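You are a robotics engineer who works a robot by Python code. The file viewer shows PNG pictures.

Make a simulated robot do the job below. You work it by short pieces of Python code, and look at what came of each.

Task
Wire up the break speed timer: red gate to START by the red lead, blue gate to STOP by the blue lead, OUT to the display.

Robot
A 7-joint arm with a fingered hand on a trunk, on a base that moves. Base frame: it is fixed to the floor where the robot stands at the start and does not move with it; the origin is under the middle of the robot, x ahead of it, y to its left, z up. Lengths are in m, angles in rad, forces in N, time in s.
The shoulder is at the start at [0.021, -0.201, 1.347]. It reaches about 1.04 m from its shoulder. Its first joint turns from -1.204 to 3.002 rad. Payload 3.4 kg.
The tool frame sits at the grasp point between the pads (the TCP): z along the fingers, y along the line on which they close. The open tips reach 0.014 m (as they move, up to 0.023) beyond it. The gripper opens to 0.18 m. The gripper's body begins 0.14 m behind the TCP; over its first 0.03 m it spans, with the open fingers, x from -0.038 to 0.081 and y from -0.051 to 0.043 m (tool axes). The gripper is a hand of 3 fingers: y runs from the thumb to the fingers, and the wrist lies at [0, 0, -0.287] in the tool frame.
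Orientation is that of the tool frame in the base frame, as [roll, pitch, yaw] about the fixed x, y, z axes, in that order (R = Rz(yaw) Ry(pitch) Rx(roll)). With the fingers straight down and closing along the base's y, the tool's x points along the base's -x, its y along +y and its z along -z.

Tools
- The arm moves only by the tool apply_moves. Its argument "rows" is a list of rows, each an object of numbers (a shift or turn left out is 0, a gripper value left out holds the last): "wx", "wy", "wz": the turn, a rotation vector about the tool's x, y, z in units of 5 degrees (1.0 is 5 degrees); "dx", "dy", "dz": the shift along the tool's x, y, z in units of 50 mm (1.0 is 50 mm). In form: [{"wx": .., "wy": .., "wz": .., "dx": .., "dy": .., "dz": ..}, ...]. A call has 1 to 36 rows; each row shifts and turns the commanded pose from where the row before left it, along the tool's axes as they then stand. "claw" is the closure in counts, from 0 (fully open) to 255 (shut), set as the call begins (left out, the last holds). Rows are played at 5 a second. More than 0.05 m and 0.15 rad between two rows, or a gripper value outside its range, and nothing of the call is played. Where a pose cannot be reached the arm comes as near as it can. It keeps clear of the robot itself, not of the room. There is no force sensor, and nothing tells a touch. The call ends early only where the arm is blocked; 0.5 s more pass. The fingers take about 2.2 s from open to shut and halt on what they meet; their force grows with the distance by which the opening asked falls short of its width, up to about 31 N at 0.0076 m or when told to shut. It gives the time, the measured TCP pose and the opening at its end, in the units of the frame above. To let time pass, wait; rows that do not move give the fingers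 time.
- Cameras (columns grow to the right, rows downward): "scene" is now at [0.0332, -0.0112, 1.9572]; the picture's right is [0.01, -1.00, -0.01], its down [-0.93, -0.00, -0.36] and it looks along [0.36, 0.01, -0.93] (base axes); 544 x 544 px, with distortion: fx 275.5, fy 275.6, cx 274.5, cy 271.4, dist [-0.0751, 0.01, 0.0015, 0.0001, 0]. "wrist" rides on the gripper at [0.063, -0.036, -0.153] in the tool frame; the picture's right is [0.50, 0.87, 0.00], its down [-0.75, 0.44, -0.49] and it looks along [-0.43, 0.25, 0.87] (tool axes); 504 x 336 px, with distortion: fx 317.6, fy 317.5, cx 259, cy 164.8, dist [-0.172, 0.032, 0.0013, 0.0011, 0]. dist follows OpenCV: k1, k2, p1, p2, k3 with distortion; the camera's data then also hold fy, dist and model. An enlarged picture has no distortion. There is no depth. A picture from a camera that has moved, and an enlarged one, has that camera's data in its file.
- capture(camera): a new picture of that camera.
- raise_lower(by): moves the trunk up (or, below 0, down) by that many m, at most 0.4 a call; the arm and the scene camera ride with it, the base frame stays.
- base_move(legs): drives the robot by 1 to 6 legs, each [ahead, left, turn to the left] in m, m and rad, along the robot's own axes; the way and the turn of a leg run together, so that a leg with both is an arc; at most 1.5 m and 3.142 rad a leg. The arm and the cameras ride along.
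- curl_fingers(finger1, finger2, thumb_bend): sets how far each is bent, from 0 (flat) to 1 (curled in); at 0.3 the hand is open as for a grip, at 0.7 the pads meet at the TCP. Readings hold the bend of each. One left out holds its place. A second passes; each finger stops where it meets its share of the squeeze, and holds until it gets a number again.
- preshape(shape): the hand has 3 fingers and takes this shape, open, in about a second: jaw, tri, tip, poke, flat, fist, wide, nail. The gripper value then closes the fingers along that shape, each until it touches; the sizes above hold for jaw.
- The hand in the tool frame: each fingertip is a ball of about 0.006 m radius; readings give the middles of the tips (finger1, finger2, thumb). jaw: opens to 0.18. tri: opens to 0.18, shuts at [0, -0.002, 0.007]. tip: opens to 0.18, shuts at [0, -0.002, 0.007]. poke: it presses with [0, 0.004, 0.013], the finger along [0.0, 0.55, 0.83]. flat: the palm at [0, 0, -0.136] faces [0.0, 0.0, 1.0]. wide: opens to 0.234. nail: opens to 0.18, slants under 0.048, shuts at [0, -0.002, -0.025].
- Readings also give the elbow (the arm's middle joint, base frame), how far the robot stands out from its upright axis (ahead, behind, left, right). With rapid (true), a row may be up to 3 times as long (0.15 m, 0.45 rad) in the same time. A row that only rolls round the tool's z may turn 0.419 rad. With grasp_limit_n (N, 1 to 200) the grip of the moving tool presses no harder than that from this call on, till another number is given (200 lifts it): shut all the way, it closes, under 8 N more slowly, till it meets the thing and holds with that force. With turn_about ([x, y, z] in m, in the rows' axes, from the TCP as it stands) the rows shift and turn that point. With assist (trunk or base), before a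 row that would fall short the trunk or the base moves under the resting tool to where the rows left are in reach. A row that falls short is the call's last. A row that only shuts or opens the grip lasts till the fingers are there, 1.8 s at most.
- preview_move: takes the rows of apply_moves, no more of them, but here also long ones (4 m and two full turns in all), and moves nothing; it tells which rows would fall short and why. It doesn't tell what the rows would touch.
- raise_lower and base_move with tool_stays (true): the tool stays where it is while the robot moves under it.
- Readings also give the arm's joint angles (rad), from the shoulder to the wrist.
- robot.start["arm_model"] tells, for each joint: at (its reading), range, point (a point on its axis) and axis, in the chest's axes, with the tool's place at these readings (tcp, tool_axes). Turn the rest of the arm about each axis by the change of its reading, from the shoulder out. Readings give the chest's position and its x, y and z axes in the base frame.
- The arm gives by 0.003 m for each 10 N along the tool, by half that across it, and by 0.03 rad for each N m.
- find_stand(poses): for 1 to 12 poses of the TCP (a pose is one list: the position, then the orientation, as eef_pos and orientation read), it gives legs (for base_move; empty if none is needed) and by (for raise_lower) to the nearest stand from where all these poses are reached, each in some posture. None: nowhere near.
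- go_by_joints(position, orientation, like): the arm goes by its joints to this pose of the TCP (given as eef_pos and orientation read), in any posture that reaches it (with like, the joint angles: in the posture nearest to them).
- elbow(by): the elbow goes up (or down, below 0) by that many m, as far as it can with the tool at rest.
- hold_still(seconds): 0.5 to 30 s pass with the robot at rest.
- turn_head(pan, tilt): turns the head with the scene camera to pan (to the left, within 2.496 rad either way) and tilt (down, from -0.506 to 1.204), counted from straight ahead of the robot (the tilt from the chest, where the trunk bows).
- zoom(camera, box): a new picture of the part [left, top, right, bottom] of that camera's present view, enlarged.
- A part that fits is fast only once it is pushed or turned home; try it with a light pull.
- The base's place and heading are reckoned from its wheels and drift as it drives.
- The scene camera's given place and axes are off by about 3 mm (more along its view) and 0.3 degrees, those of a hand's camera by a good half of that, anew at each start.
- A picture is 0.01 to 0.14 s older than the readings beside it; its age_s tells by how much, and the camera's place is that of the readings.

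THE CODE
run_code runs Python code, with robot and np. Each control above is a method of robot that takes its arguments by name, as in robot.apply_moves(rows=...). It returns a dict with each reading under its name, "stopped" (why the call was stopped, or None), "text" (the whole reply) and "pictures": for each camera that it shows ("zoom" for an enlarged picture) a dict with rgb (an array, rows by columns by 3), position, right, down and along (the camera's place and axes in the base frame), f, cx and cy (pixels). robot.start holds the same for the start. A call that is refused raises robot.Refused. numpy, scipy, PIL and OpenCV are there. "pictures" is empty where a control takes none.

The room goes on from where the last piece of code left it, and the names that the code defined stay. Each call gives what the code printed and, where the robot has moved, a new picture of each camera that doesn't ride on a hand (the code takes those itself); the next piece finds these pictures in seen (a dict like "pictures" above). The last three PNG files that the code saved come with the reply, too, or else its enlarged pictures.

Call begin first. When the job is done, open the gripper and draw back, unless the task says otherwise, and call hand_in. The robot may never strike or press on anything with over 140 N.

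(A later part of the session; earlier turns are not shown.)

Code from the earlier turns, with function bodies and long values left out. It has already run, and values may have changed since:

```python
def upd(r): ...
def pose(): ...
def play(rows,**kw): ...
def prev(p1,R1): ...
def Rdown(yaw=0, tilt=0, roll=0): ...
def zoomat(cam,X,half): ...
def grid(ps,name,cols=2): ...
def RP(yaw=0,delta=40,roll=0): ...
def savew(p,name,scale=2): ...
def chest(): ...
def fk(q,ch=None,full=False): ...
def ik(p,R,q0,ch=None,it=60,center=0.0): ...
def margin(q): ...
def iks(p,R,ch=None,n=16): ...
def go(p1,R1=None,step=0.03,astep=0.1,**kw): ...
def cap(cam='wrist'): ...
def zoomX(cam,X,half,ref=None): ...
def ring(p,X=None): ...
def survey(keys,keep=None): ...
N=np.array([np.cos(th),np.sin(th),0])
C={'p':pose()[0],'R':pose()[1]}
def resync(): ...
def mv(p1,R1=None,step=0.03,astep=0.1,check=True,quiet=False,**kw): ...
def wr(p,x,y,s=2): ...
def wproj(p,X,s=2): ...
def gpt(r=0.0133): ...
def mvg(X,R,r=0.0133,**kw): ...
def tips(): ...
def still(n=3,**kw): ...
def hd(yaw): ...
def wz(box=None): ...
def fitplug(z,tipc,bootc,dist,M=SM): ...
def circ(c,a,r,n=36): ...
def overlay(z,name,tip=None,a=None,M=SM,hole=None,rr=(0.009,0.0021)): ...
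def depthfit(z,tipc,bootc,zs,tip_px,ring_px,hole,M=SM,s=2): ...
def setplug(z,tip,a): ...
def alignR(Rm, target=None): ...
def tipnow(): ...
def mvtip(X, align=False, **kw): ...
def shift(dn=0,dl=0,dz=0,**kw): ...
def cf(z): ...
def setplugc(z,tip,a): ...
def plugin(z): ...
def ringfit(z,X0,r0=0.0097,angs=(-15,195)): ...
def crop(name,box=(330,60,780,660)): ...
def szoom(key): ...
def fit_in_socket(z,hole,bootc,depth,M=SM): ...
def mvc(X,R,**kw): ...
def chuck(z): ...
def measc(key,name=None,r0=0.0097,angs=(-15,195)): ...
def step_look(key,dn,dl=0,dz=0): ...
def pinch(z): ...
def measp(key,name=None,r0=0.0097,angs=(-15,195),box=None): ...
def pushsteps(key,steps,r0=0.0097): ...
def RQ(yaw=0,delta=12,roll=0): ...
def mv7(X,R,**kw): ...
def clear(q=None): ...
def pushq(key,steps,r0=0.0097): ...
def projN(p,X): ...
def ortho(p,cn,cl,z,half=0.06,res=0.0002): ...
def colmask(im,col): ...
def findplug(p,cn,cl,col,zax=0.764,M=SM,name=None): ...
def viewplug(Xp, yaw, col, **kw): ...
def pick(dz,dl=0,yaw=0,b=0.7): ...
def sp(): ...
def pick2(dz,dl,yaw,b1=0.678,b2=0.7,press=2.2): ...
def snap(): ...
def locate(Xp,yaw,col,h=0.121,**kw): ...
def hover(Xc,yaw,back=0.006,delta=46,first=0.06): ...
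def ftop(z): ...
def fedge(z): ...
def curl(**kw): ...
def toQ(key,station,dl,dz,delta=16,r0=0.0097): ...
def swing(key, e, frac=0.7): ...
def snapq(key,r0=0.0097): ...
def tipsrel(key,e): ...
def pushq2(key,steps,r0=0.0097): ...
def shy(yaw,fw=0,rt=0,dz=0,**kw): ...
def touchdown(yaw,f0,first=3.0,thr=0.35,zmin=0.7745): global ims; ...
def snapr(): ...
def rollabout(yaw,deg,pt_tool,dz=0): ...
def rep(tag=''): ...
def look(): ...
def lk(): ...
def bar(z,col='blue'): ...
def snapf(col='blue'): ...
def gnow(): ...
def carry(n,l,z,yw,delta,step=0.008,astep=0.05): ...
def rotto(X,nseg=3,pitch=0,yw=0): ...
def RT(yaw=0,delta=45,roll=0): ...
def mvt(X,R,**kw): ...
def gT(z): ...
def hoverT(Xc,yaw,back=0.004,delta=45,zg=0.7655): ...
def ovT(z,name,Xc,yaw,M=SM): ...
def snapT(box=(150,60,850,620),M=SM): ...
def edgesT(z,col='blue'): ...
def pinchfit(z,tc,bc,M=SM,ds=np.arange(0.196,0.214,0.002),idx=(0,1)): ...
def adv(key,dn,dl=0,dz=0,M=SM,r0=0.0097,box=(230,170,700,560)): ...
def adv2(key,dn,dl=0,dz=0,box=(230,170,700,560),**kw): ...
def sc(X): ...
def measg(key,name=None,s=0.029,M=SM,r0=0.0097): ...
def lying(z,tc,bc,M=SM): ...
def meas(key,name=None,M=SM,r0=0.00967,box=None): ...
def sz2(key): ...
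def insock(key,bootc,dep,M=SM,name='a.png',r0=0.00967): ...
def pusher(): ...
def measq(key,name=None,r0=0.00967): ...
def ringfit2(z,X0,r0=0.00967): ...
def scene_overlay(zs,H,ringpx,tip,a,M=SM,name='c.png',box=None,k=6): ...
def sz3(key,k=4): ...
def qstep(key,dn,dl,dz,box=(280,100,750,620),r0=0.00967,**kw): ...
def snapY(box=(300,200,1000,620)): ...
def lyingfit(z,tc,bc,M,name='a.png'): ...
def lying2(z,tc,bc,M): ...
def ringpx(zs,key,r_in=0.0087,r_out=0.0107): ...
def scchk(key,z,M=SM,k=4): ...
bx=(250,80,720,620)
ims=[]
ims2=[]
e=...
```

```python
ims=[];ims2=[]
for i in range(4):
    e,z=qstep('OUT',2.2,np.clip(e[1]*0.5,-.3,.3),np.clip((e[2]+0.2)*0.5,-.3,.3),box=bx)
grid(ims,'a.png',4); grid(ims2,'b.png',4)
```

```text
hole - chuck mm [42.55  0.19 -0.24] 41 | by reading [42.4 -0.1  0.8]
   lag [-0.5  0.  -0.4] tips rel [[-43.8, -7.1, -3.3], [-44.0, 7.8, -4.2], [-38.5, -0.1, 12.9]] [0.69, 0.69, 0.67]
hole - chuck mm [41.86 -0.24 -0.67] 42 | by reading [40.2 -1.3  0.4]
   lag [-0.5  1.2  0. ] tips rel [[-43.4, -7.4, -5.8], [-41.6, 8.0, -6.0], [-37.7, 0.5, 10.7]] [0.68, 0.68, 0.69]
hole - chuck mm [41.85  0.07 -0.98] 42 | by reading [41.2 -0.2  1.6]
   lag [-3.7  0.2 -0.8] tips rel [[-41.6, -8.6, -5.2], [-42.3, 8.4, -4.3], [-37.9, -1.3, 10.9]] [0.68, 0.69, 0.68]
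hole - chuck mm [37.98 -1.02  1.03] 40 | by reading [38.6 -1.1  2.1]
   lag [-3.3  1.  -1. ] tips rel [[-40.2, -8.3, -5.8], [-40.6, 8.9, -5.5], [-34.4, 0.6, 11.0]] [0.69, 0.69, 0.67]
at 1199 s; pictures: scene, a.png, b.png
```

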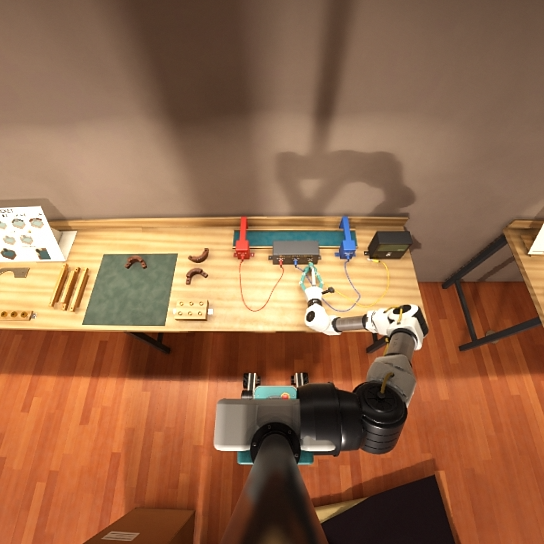

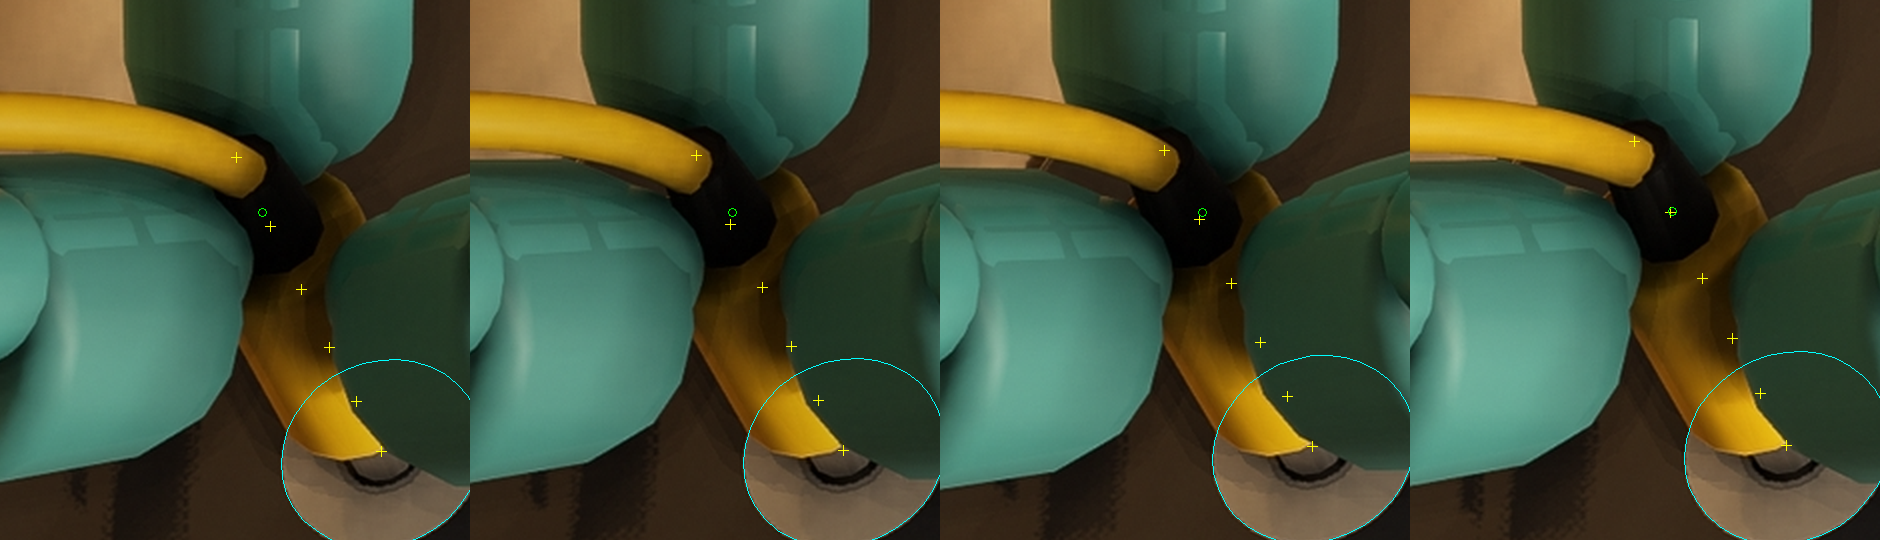

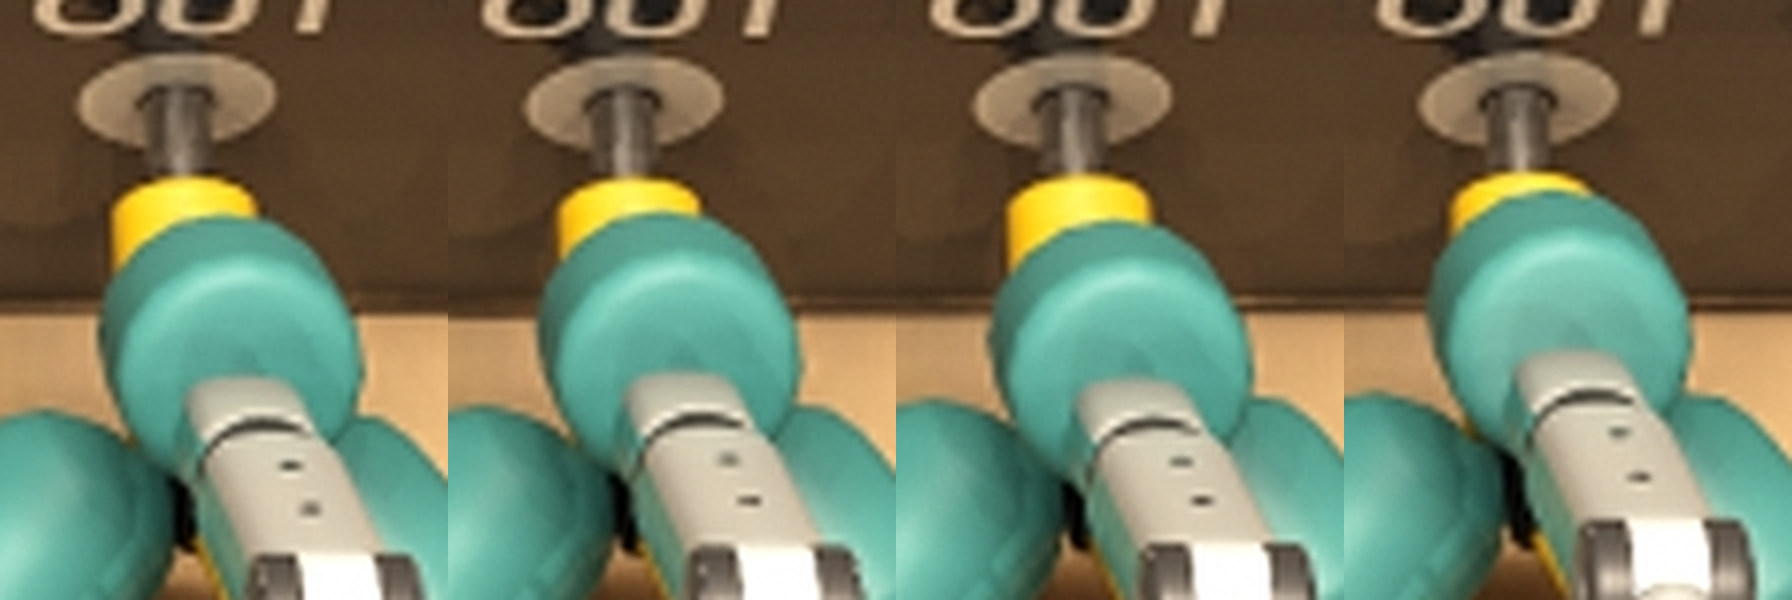

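```python
ims=[];ims2=[]; bx=(200,60,800,620)
e,z=qstep('OUT',-5,0,0,box=bx)
curl(finger1=0.636,finger2=0.636,thumb_bend=0.636); e,z=qstep('OUT',-6,0,0,box=bx)
e,z=qstep('OUT',-4,0,18,box=bx)
e,z=qstep('OUT',e[0]-66,0,22,box=bx,step=0.008)
curl(finger1=0.642,finger2=0.642,thumb_bend=0.642)
still(1,grasp_limit_n=200); pusher()
ims=ims[1:3]; ims2=ims2[1:3]
e,z=qstep('OUT',e[0]-66,e[1],-22,box=bx)
e,z=qstep('OUT',e[0]-66,e[1],-11,box=bx)
grid(ims,'a.png',2); grid(ims2,'b.png',4); print(clear())
```

```text
hole - chuck mm [39.   -0.48  0.52] 42 | by reading [38.5 -1.7  0.3]
   lag [1.8 1.7 0.7] tips rel [[-41.2, -7.4, -5.3], [-40.5, 8.6, -4.7], [-36.8, 1.0, 9.9]] [0.69, 0.69, 0.66]
hole - chuck mm [45.33  0.09 -0.21] 41 | by reading [44.  -0.5  2.2]
   lag [ 2.3  0.4 -1.2] tips rel [[-48.1, -18.7, -10.6], [-48.3, 18.4, -10.5], [-38.6, -0.3, 21.1]] [0.63, 0.63, 0.63]
hole - chuck mm [ 48.96  -0.39 -17.41] 62 | by reading [ 48.   -1.4 -16.4]
   lag [ 2.2  1.3 -0.6] tips rel [[-51.8, -18.2, 6.6], [-51.8, 19.3, 6.9], [-42.3, 0.2, 38.3]] [0.63, 0.63, 0.63]
hole - chuck mm [ 65.98   0.56 -39.26] 53 | by reading [ 64.1   0.5 -37.8]
   lag [ 3.3 -0.5 -1.2] tips rel [[-68.8, -19.2, 28.4], [-68.8, 18.3, 28.7], [-59.3, -0.8, 60.1]] [0.63, 0.63, 0.63]
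.70 fingers [0.7, 0.7, 0.7] [[0.0058, 0.0042, 0.0071], [-0.0058, 0.004, 0.0083], [-0.001, -0.0075, 0.0081]] sp 13.6 w 0.0001
.74 fingers [0.71, 0.71, 0.71] [[0.0053, 0.003, 0.0042], [-0.0051, 0.003, 0.0046], [0.0008, -0.0028, 0.0063]] sp 7.6 w 0.0001
.80 fingers [0.7, 0.7, 0.74] [[0.0051, 0.007, 0.0051], [-0.0048, 0.0069, 0.005], [-0.0004, -0.0005, 0.0035]] sp 9.4 w 0.0001
 fingers [0.7, 0.7, 0.74] [[0.0051, 0.007, 0.0051], [-0.0048, 0.0069, 0.005], [-0.0004, -0.0005, 0.0035]] sp 9.4 w 0.0001
hole - chuck mm [ 67.5    0.38 -18.83] 50 | by reading [ 65.9  -0.5 -16.8]
   lag [ 1.4 -0.1 -0.2] tips rel [[-71.4, -5.5, 12.7], [-71.5, 4.4, 12.8], [-70.7, 0.0, 20.3]] [0.7, 0.7, 0.74]
hole - chuck mm [63.88 -0.9  -7.23] 33 | by reading [63.9 -1.4 -6. ]
   lag [ 2.   0.4 -0. ] tips rel [[-67.8, -4.2, 1.1], [-67.8, 5.7, 1.2], [-67.1, 1.3, 8.7]] [0.7, 0.7, 0.74]
{'block': array([ 0.321, -0.211,  0.859]), 'ax6': array([0.2 , 0.73, 0.65]), 'wrist': array([ 0.335, -0.163,  0.902]), 'fore': array([ 0.296, -0.367,  1.043]), 'elbow': array([ 0.264, -0.419,  1.143])}
at 1213 s; pictures: scene, a.png, b.png
```

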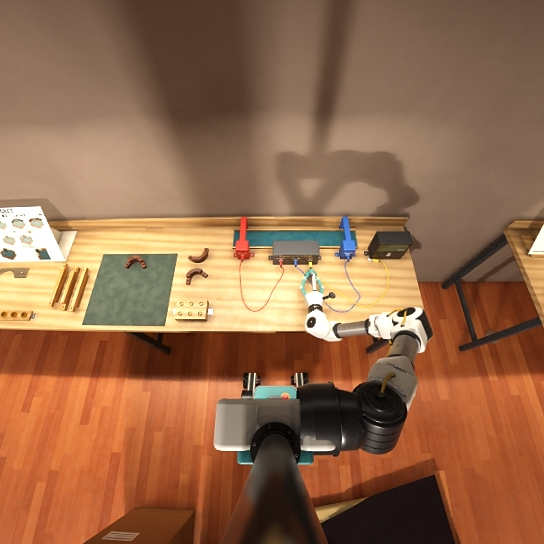

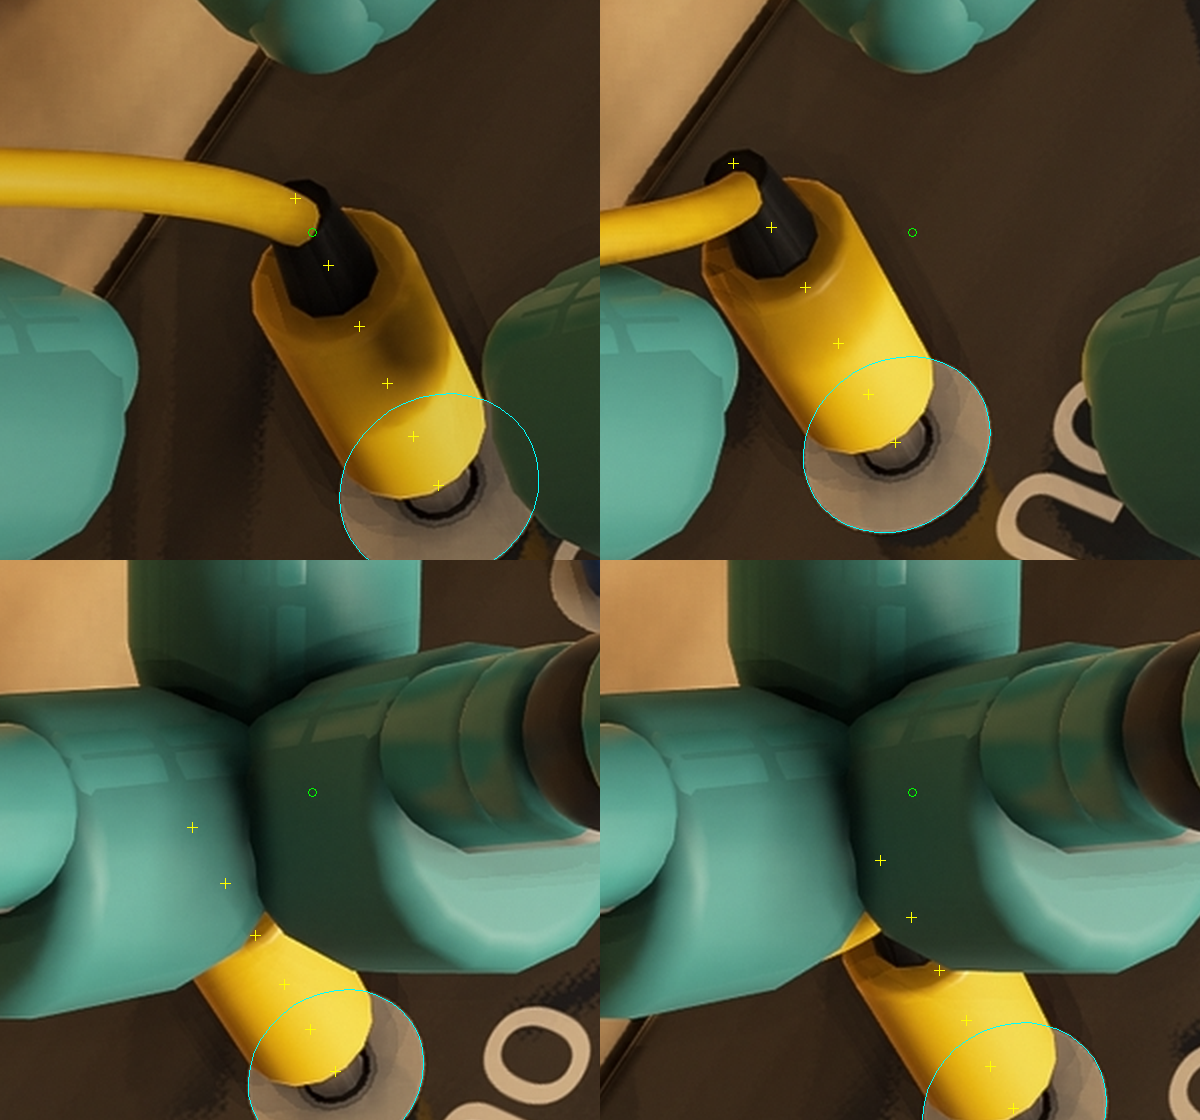

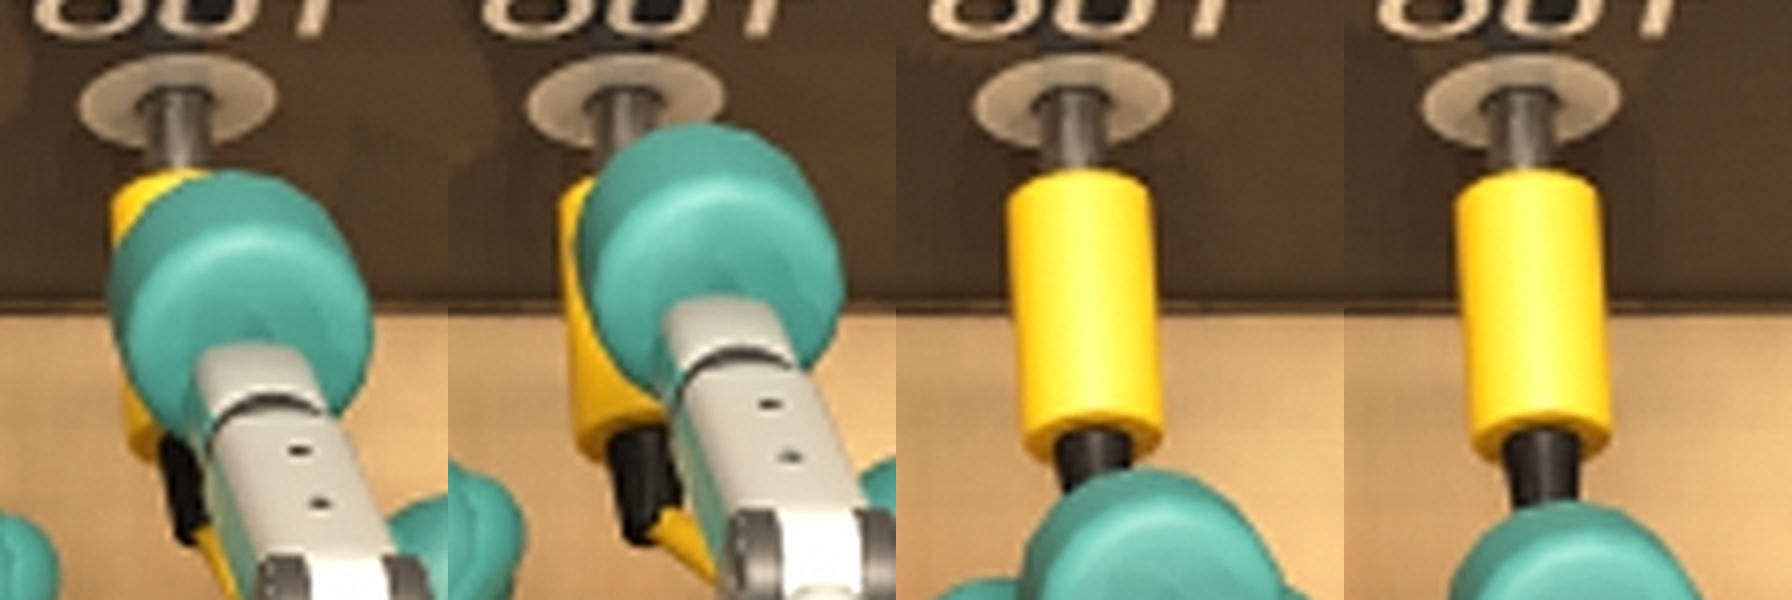

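```python
ims=[];ims2=[]; bx=(280,150,750,660)
t=tipsrel('OUT',e)[2]
e,z=qstep('OUT',3,0-t[1],0.8-t[2],box=bx); t=tipsrel('OUT',e)[2]
e,z=qstep('OUT',e[0]-56,np.clip(0-t[1],-1,1),np.clip(0.5-t[2],-1,1),box=bx); t=tipsrel('OUT',e)[2]
e,z=qstep('OUT',2.5,np.clip(0-t[1],-.6,.6),np.clip(0.5-t[2],-.6,.6),box=bx); t=tipsrel('OUT',e)[2]
e,z=qstep('OUT',2.5,np.clip(0-t[1],-.4,.4),np.clip(0.5-t[2],-.6,.6),box=bx)
grid(ims,'a.png',4); grid(ims2,'b.png',4)
```

```text
hole - chuck mm [61.12 -0.72  0.82] 27 | by reading [61.4 -1.2  2.2]
   lag [ 1.4  1.5 -0.3] tips rel [[-65.0, -4.4, -6.9], [-65.1, 5.5, -6.8], [-64.3, 1.1, 0.7]] [0.7, 0.7, 0.74]
hole - chuck mm [58.    1.28  0.46] 37 | by reading [56.  -0.2  1.1]
   lag [1.7 1.5 1. ] tips rel [[-61.9, -6.4, -6.6], [-61.9, 3.5, -6.5], [-61.2, -0.9, 1.1]] [0.7, 0.7, 0.74]
hole - chuck mm [53.86  0.48  1.01] 41 | by reading [53.9 -0.7  2.7]
   lag [ 1.3  1.4 -0. ] tips rel [[-57.8, -5.6, -7.1], [-57.8, 4.3, -7.0], [-57.1, -0.1, 0.5]] [0.7, 0.7, 0.74]
hole - chuck mm [52.3   0.83  1.1 ] 45 | by reading [52.2 -0.3  1.4]
   lag [0.5 0.8 1.3] tips rel [[-56.2, -5.9, -7.2], [-55.7, 4.0, -7.4], [-55.5, -0.4, 0.4]] [0.7, 0.7, 0.74]
at 1216 s; pictures: scene, a.png, b.png
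```

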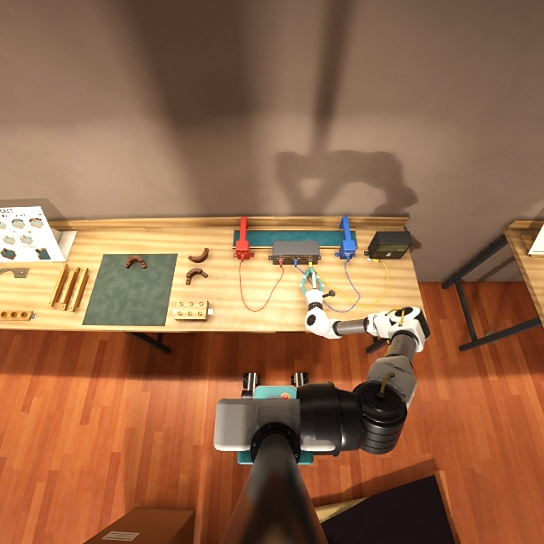

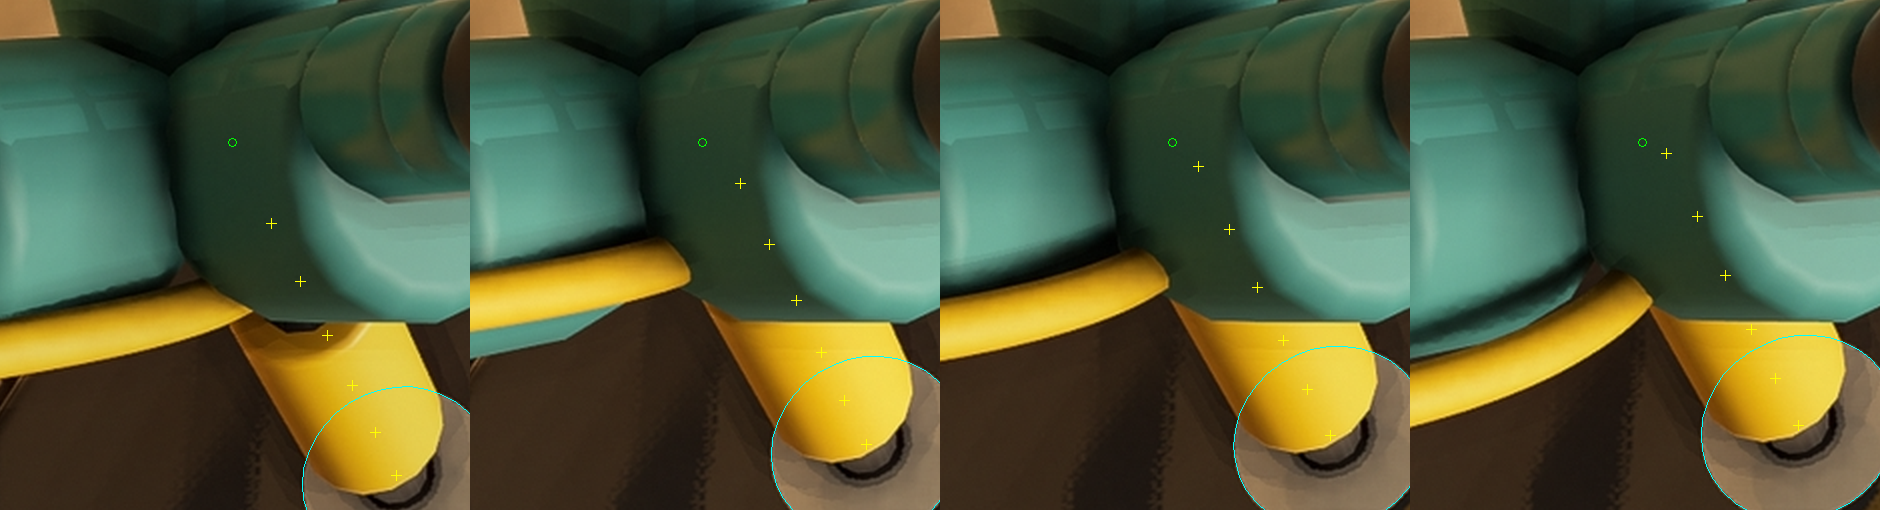

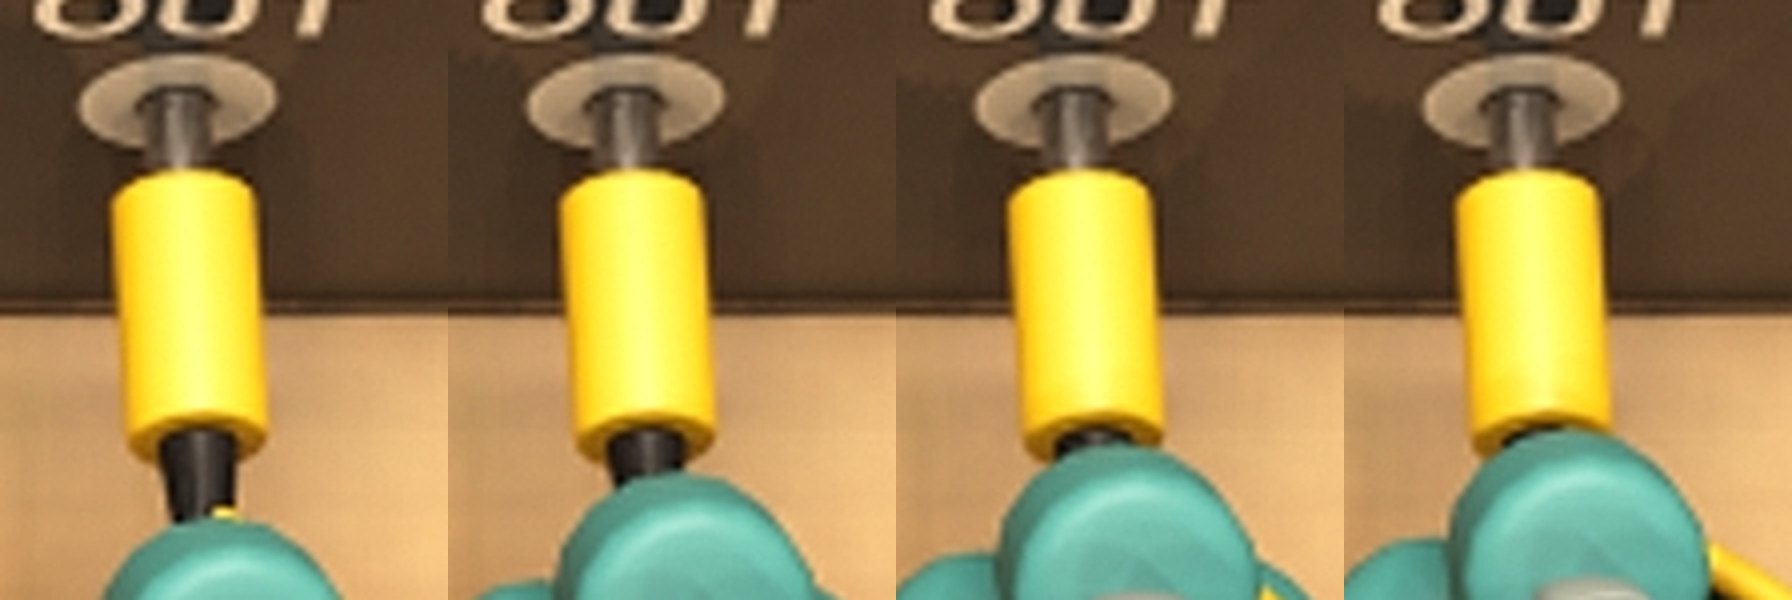

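```python
def autopush(key,e,n,dn=2,tl=0.0,tz=0.7,maxlag=12):
    for i in range(n):
        t=tipsrel(key,e)[2]
        e,z=qstep(key,dn,np.clip(0.6*(tl-t[1]),-.5,.5),np.clip(0.8*(tz-t[2])+0.2,-.6,1.2),box=bx)
        if (pose()[0]-C['p'])@N*1000<-maxlag: print('lag limit'); break
    return e,z
ims=[];ims2=[]
e,z=autopush('OUT',e,4)
grid(ims,'a.png',4); grid(ims2,'b.png',4)
```

```text
hole - chuck mm [51.43  0.41  1.53] 44 | by reading [51.1 -0.7  3.2]
   lag [-0.4  1.  -0.9] tips rel [[-55.4, -5.5, -7.6], [-54.8, 4.4, -7.8], [-54.5, -0.5, -2.3]] [0.7, 0.7, 0.74]
hole - chuck mm [50.8   0.15  1.16] 45 | by reading [50.5 -0.9  2.7]
   lag [-1.8  0.9 -1.6] tips rel [[-54.7, -5.2, -7.3], [-54.2, 4.7, -7.4], [-54.7, -0.4, -1.1]] [0.7, 0.7, 0.75]
hole - chuck mm [50.36  0.11  0.75] 43 | by reading [50.8 -0.3  1.2]
   lag [-4.   0.1 -1.3] tips rel [[-54.2, -4.7, -8.0], [-54.0, 5.9, -7.4], [-54.9, 0.1, -1.3]] [0.7, 0.7, 0.75]
hole - chuck mm [49.47  0.01 -0.53] 48 | by reading [48.3 -0.9  0.9]
   lag [-3.6  0.8 -2.2] tips rel [[-54.8, -5.3, -8.0], [-53.1, 6.0, -6.1], [-54.7, -0.1, -0.2]] [0.69, 0.69, 0.76]
at 1218 s; pictures: scene, a.png, b.png
```

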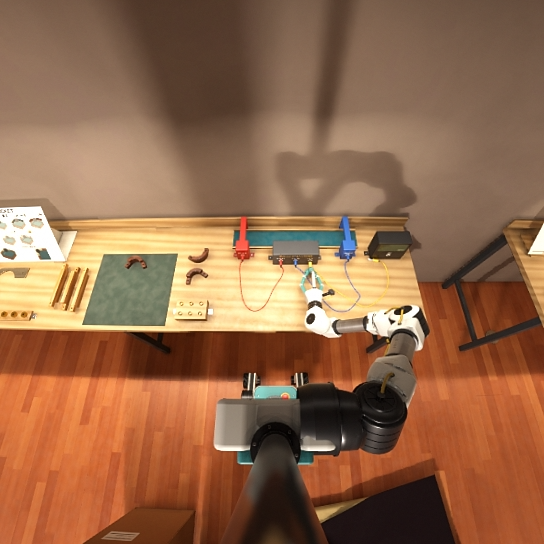

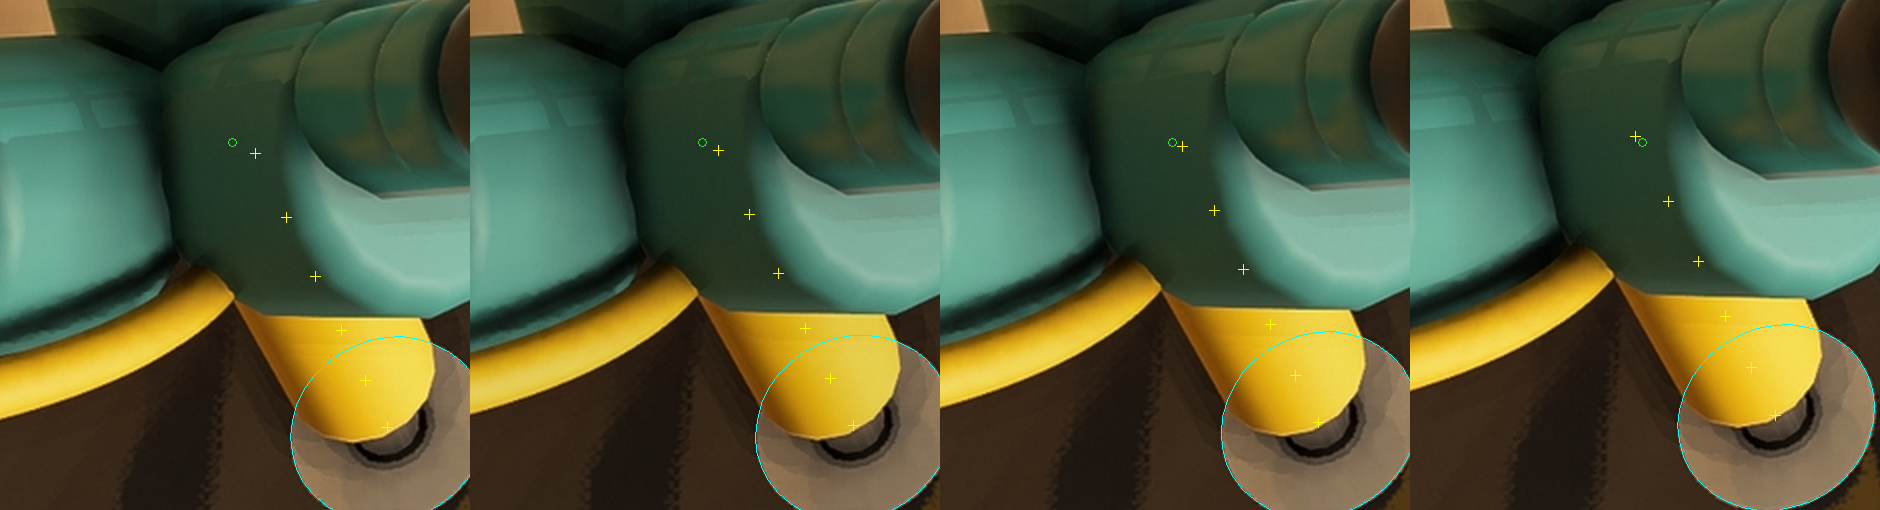

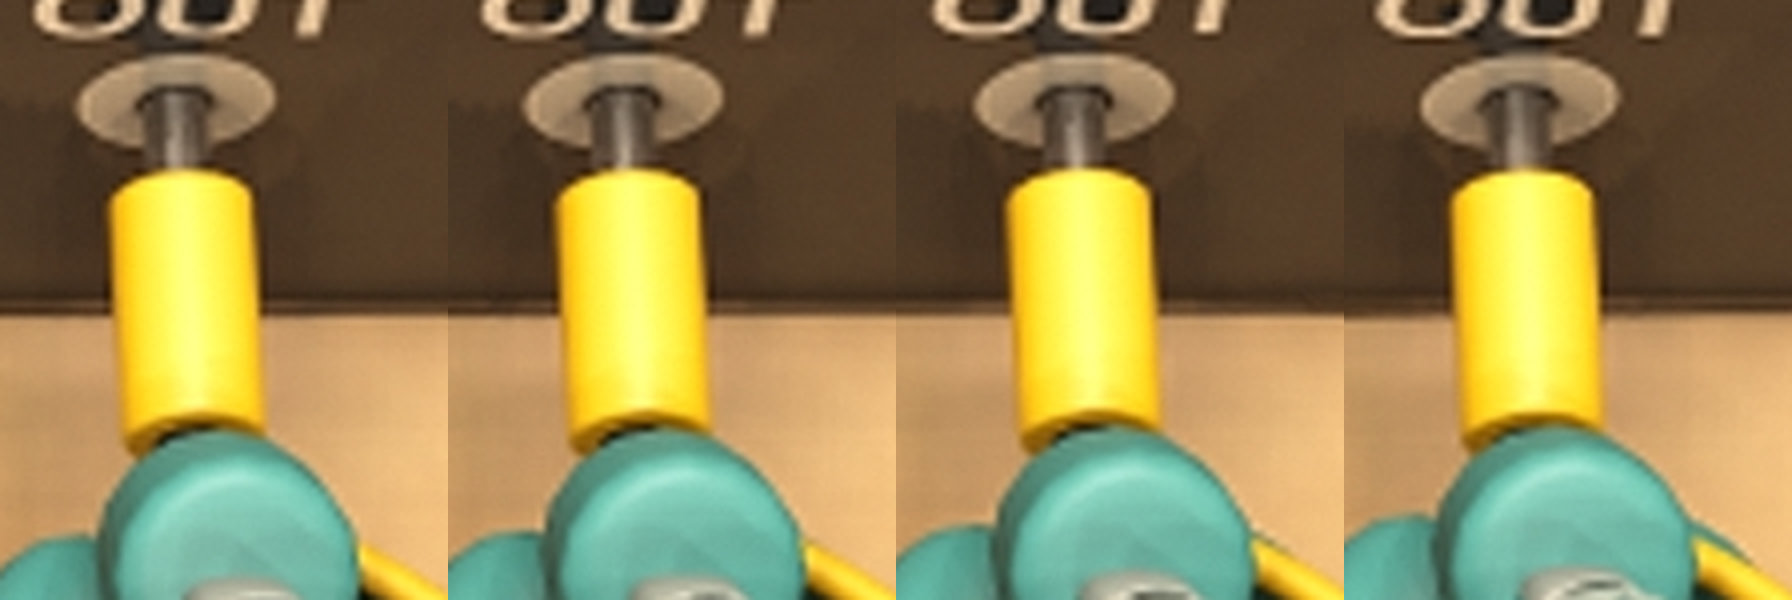

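```python
ims=[];ims2=[]
e,z=autopush('OUT',e,3,tl=-0.5,tz=0.5)
grid(ims,'a.png',4); grid(ims2,'b.png',4)
```

```text
hole - chuck mm [44.86 -0.68 -1.47] 63 | by reading [44.4 -1.1  0.6]
   lag [-1.7  1.2 -2.6] tips rel [[-49.6, -5.7, -7.7], [-50.1, 5.6, -8.5], [-53.3, 0.7, -2.9]] [0.69, 0.69, 0.79]
hole - chuck mm [45.24 -0.86 -1.35] 63 | by reading [44.9 -1.2  0.3]
   lag [-4.2  1.8 -3.5] tips rel [[-49.9, -5.6, -7.8], [-50.5, 5.7, -8.6], [-53.7, 0.9, -3.0]] [0.69, 0.69, 0.78]
hole - chuck mm [44.29  0.11 -2.7 ] 63 | by reading [43.3 -0.6 -1. ]
   lag [-4.5  1.7 -3.4] tips rel [[-49.0, -6.5, -6.5], [-49.6, 4.8, -7.3], [-52.7, -0.1, -1.7]] [0.69, 0.69, 0.78]
at 1220 s; pictures: scene, a.png, b.png
```

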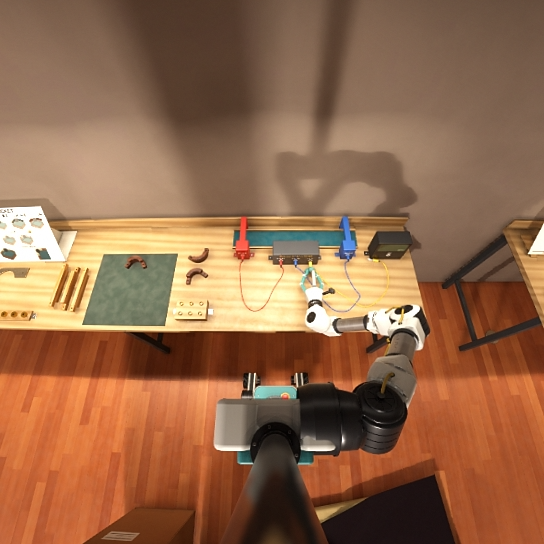

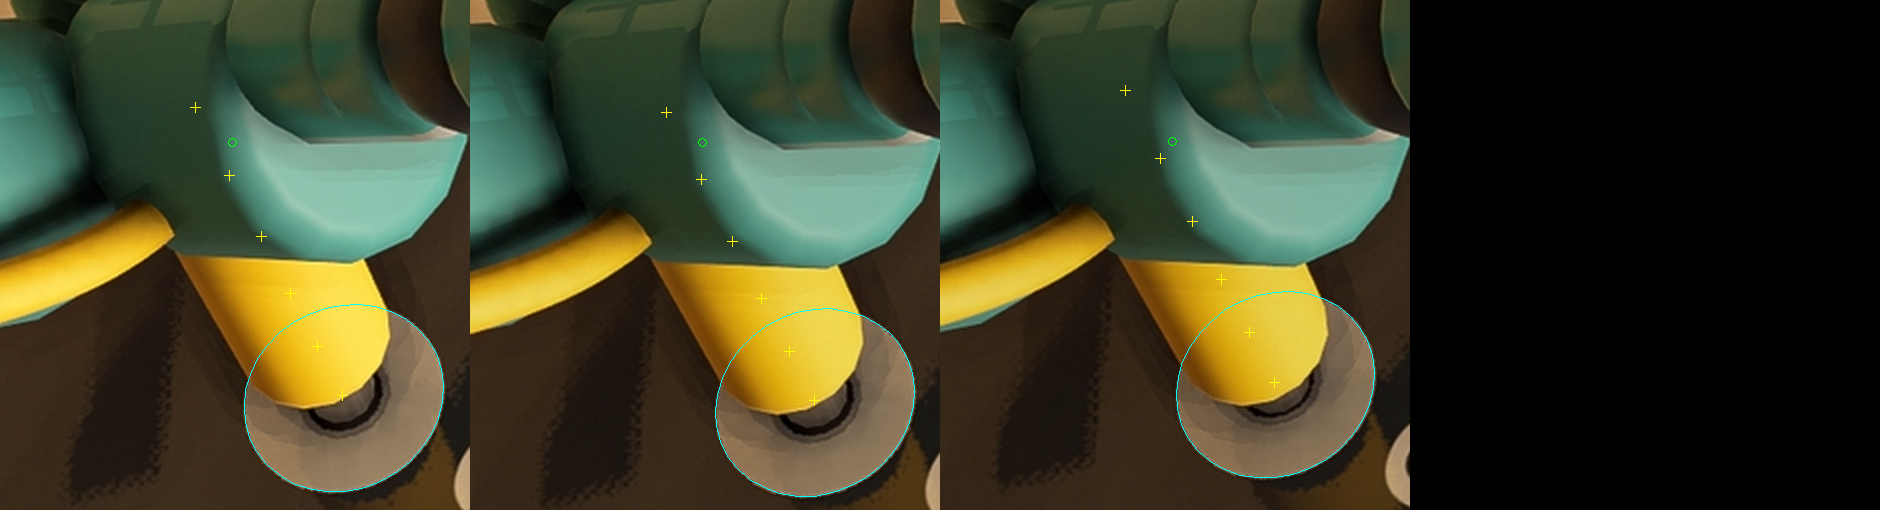

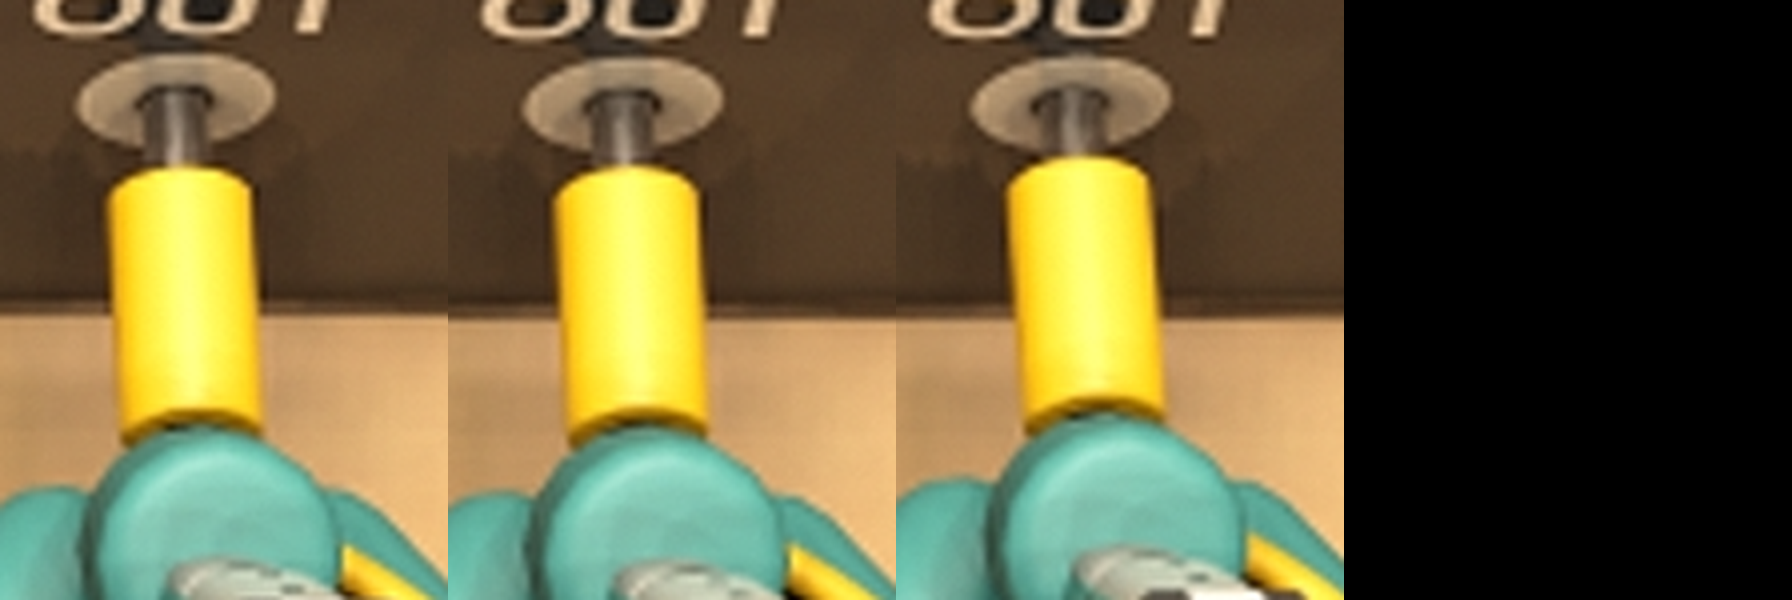

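```python
ims=[];ims2=[]
e,z=autopush('OUT',e,3,tl=-0.3,tz=-1.0)
grid(ims,'a.png',3); grid(ims2,'b.png',3)
```

```text
hole - chuck mm [42.44  0.35 -3.59] 58 | by reading [40.5 -1.  -1.9]
   lag [-3.8  2.2 -3.3] tips rel [[-47.2, -6.8, -5.6], [-47.7, 4.5, -6.4], [-50.9, -0.4, -0.7]] [0.69, 0.69, 0.78]
hole - chuck mm [38.96 -0.11 -2.9 ] 50 | by reading [39.5 -1.2 -2.1]
   lag [-4.7  2.3 -3.1] tips rel [[-43.7, -6.3, -6.3], [-42.5, 5.7, -7.1], [-47.4, 0.1, -1.4]] [0.69, 0.69, 0.78]
hole - chuck mm [37.87  0.18 -3.58] 49 | by reading [35.8 -0.5 -2.2]
   lag [-3.1  1.9 -3.5] tips rel [[-42.6, -6.6, -5.6], [-41.4, 5.4, -6.4], [-46.6, 0.1, -1.9]] [0.69, 0.69, 0.78]
at 1222 s; pictures: scene, a.png, b.png
```

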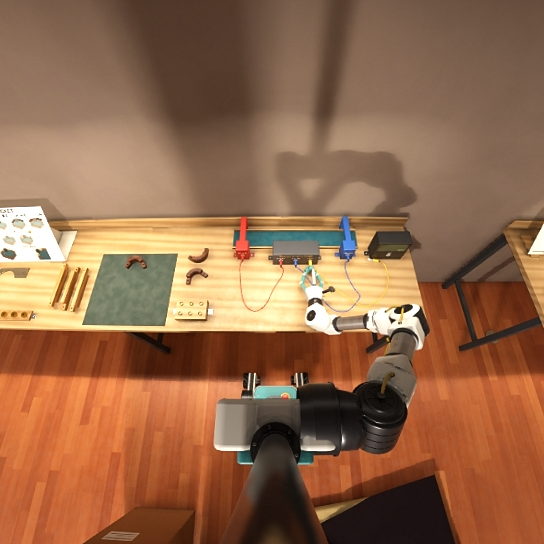

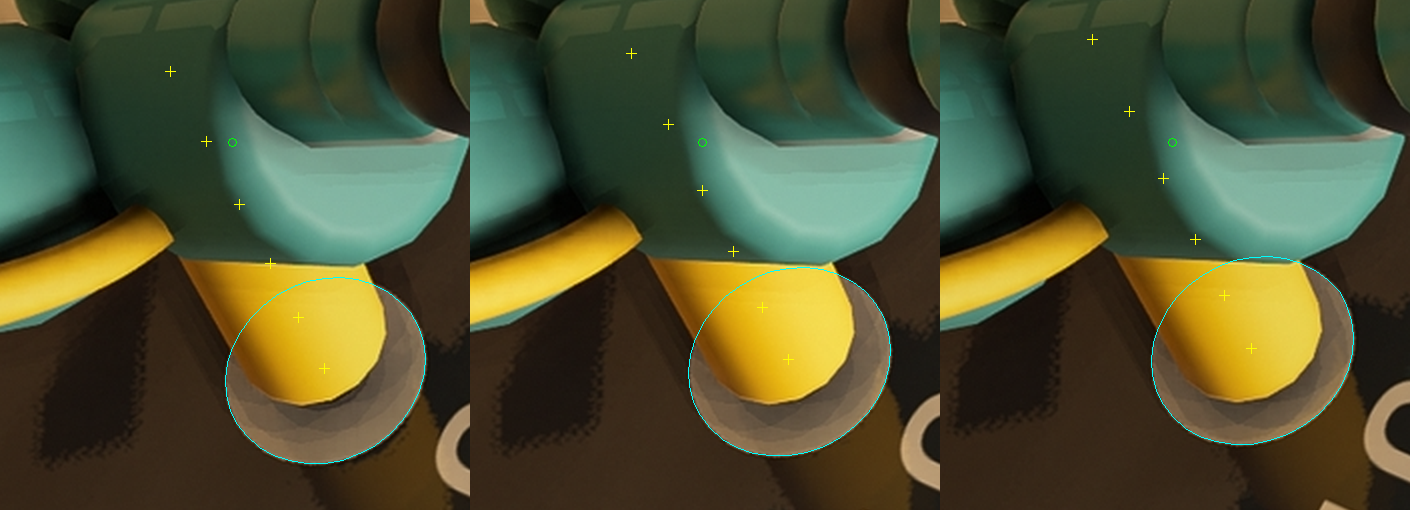

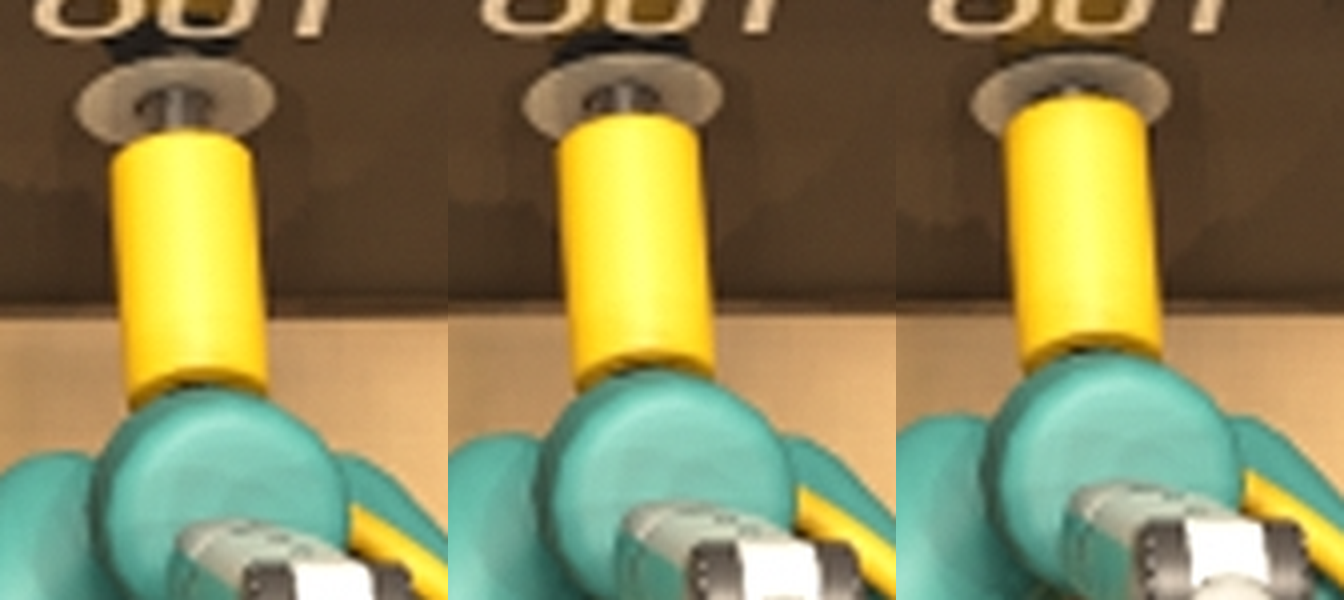

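```python
ims=[];ims2=[]
e,z=autopush('OUT',e,3,dn=1.8,tl=-0.2,tz=-1.2,maxlag=8)
grid(ims,'a.png',3); grid(ims2,'b.png',3)
```

```text
hole - chuck mm [32.62  1.1  -2.96] 42 | by reading [34.5 -1.1 -3.2]
   lag [-3.5  2.7 -3.2] tips rel [[-38.5, -6.1, -7.5], [-37.6, 4.6, -9.7], [-42.9, -0.8, -4.0]] [0.68, 0.68, 0.78]
hole - chuck mm [32.9   1.64  0.09] 39 | by reading [31.6 -0.1  0.8]
   lag [-2.4  1.4 -8.4] tips rel [[-36.1, -6.9, -0.8], [-36.7, 5.1, -3.2], [-48.5, -2.0, -12.9]] [0.71, 0.7, 0.8]
hole - chuck mm [32.7   1.57 -0.21] 41 | by reading [31.6 -0.1  0.7]
   lag [-4.2  0.9 -9.5] tips rel [[-35.9, -6.9, -0.5], [-36.5, 5.2, -2.9], [-48.3, -1.9, -12.6]] [0.71, 0.7, 0.8]
at 1225 s; pictures: scene, a.png, b.png
```

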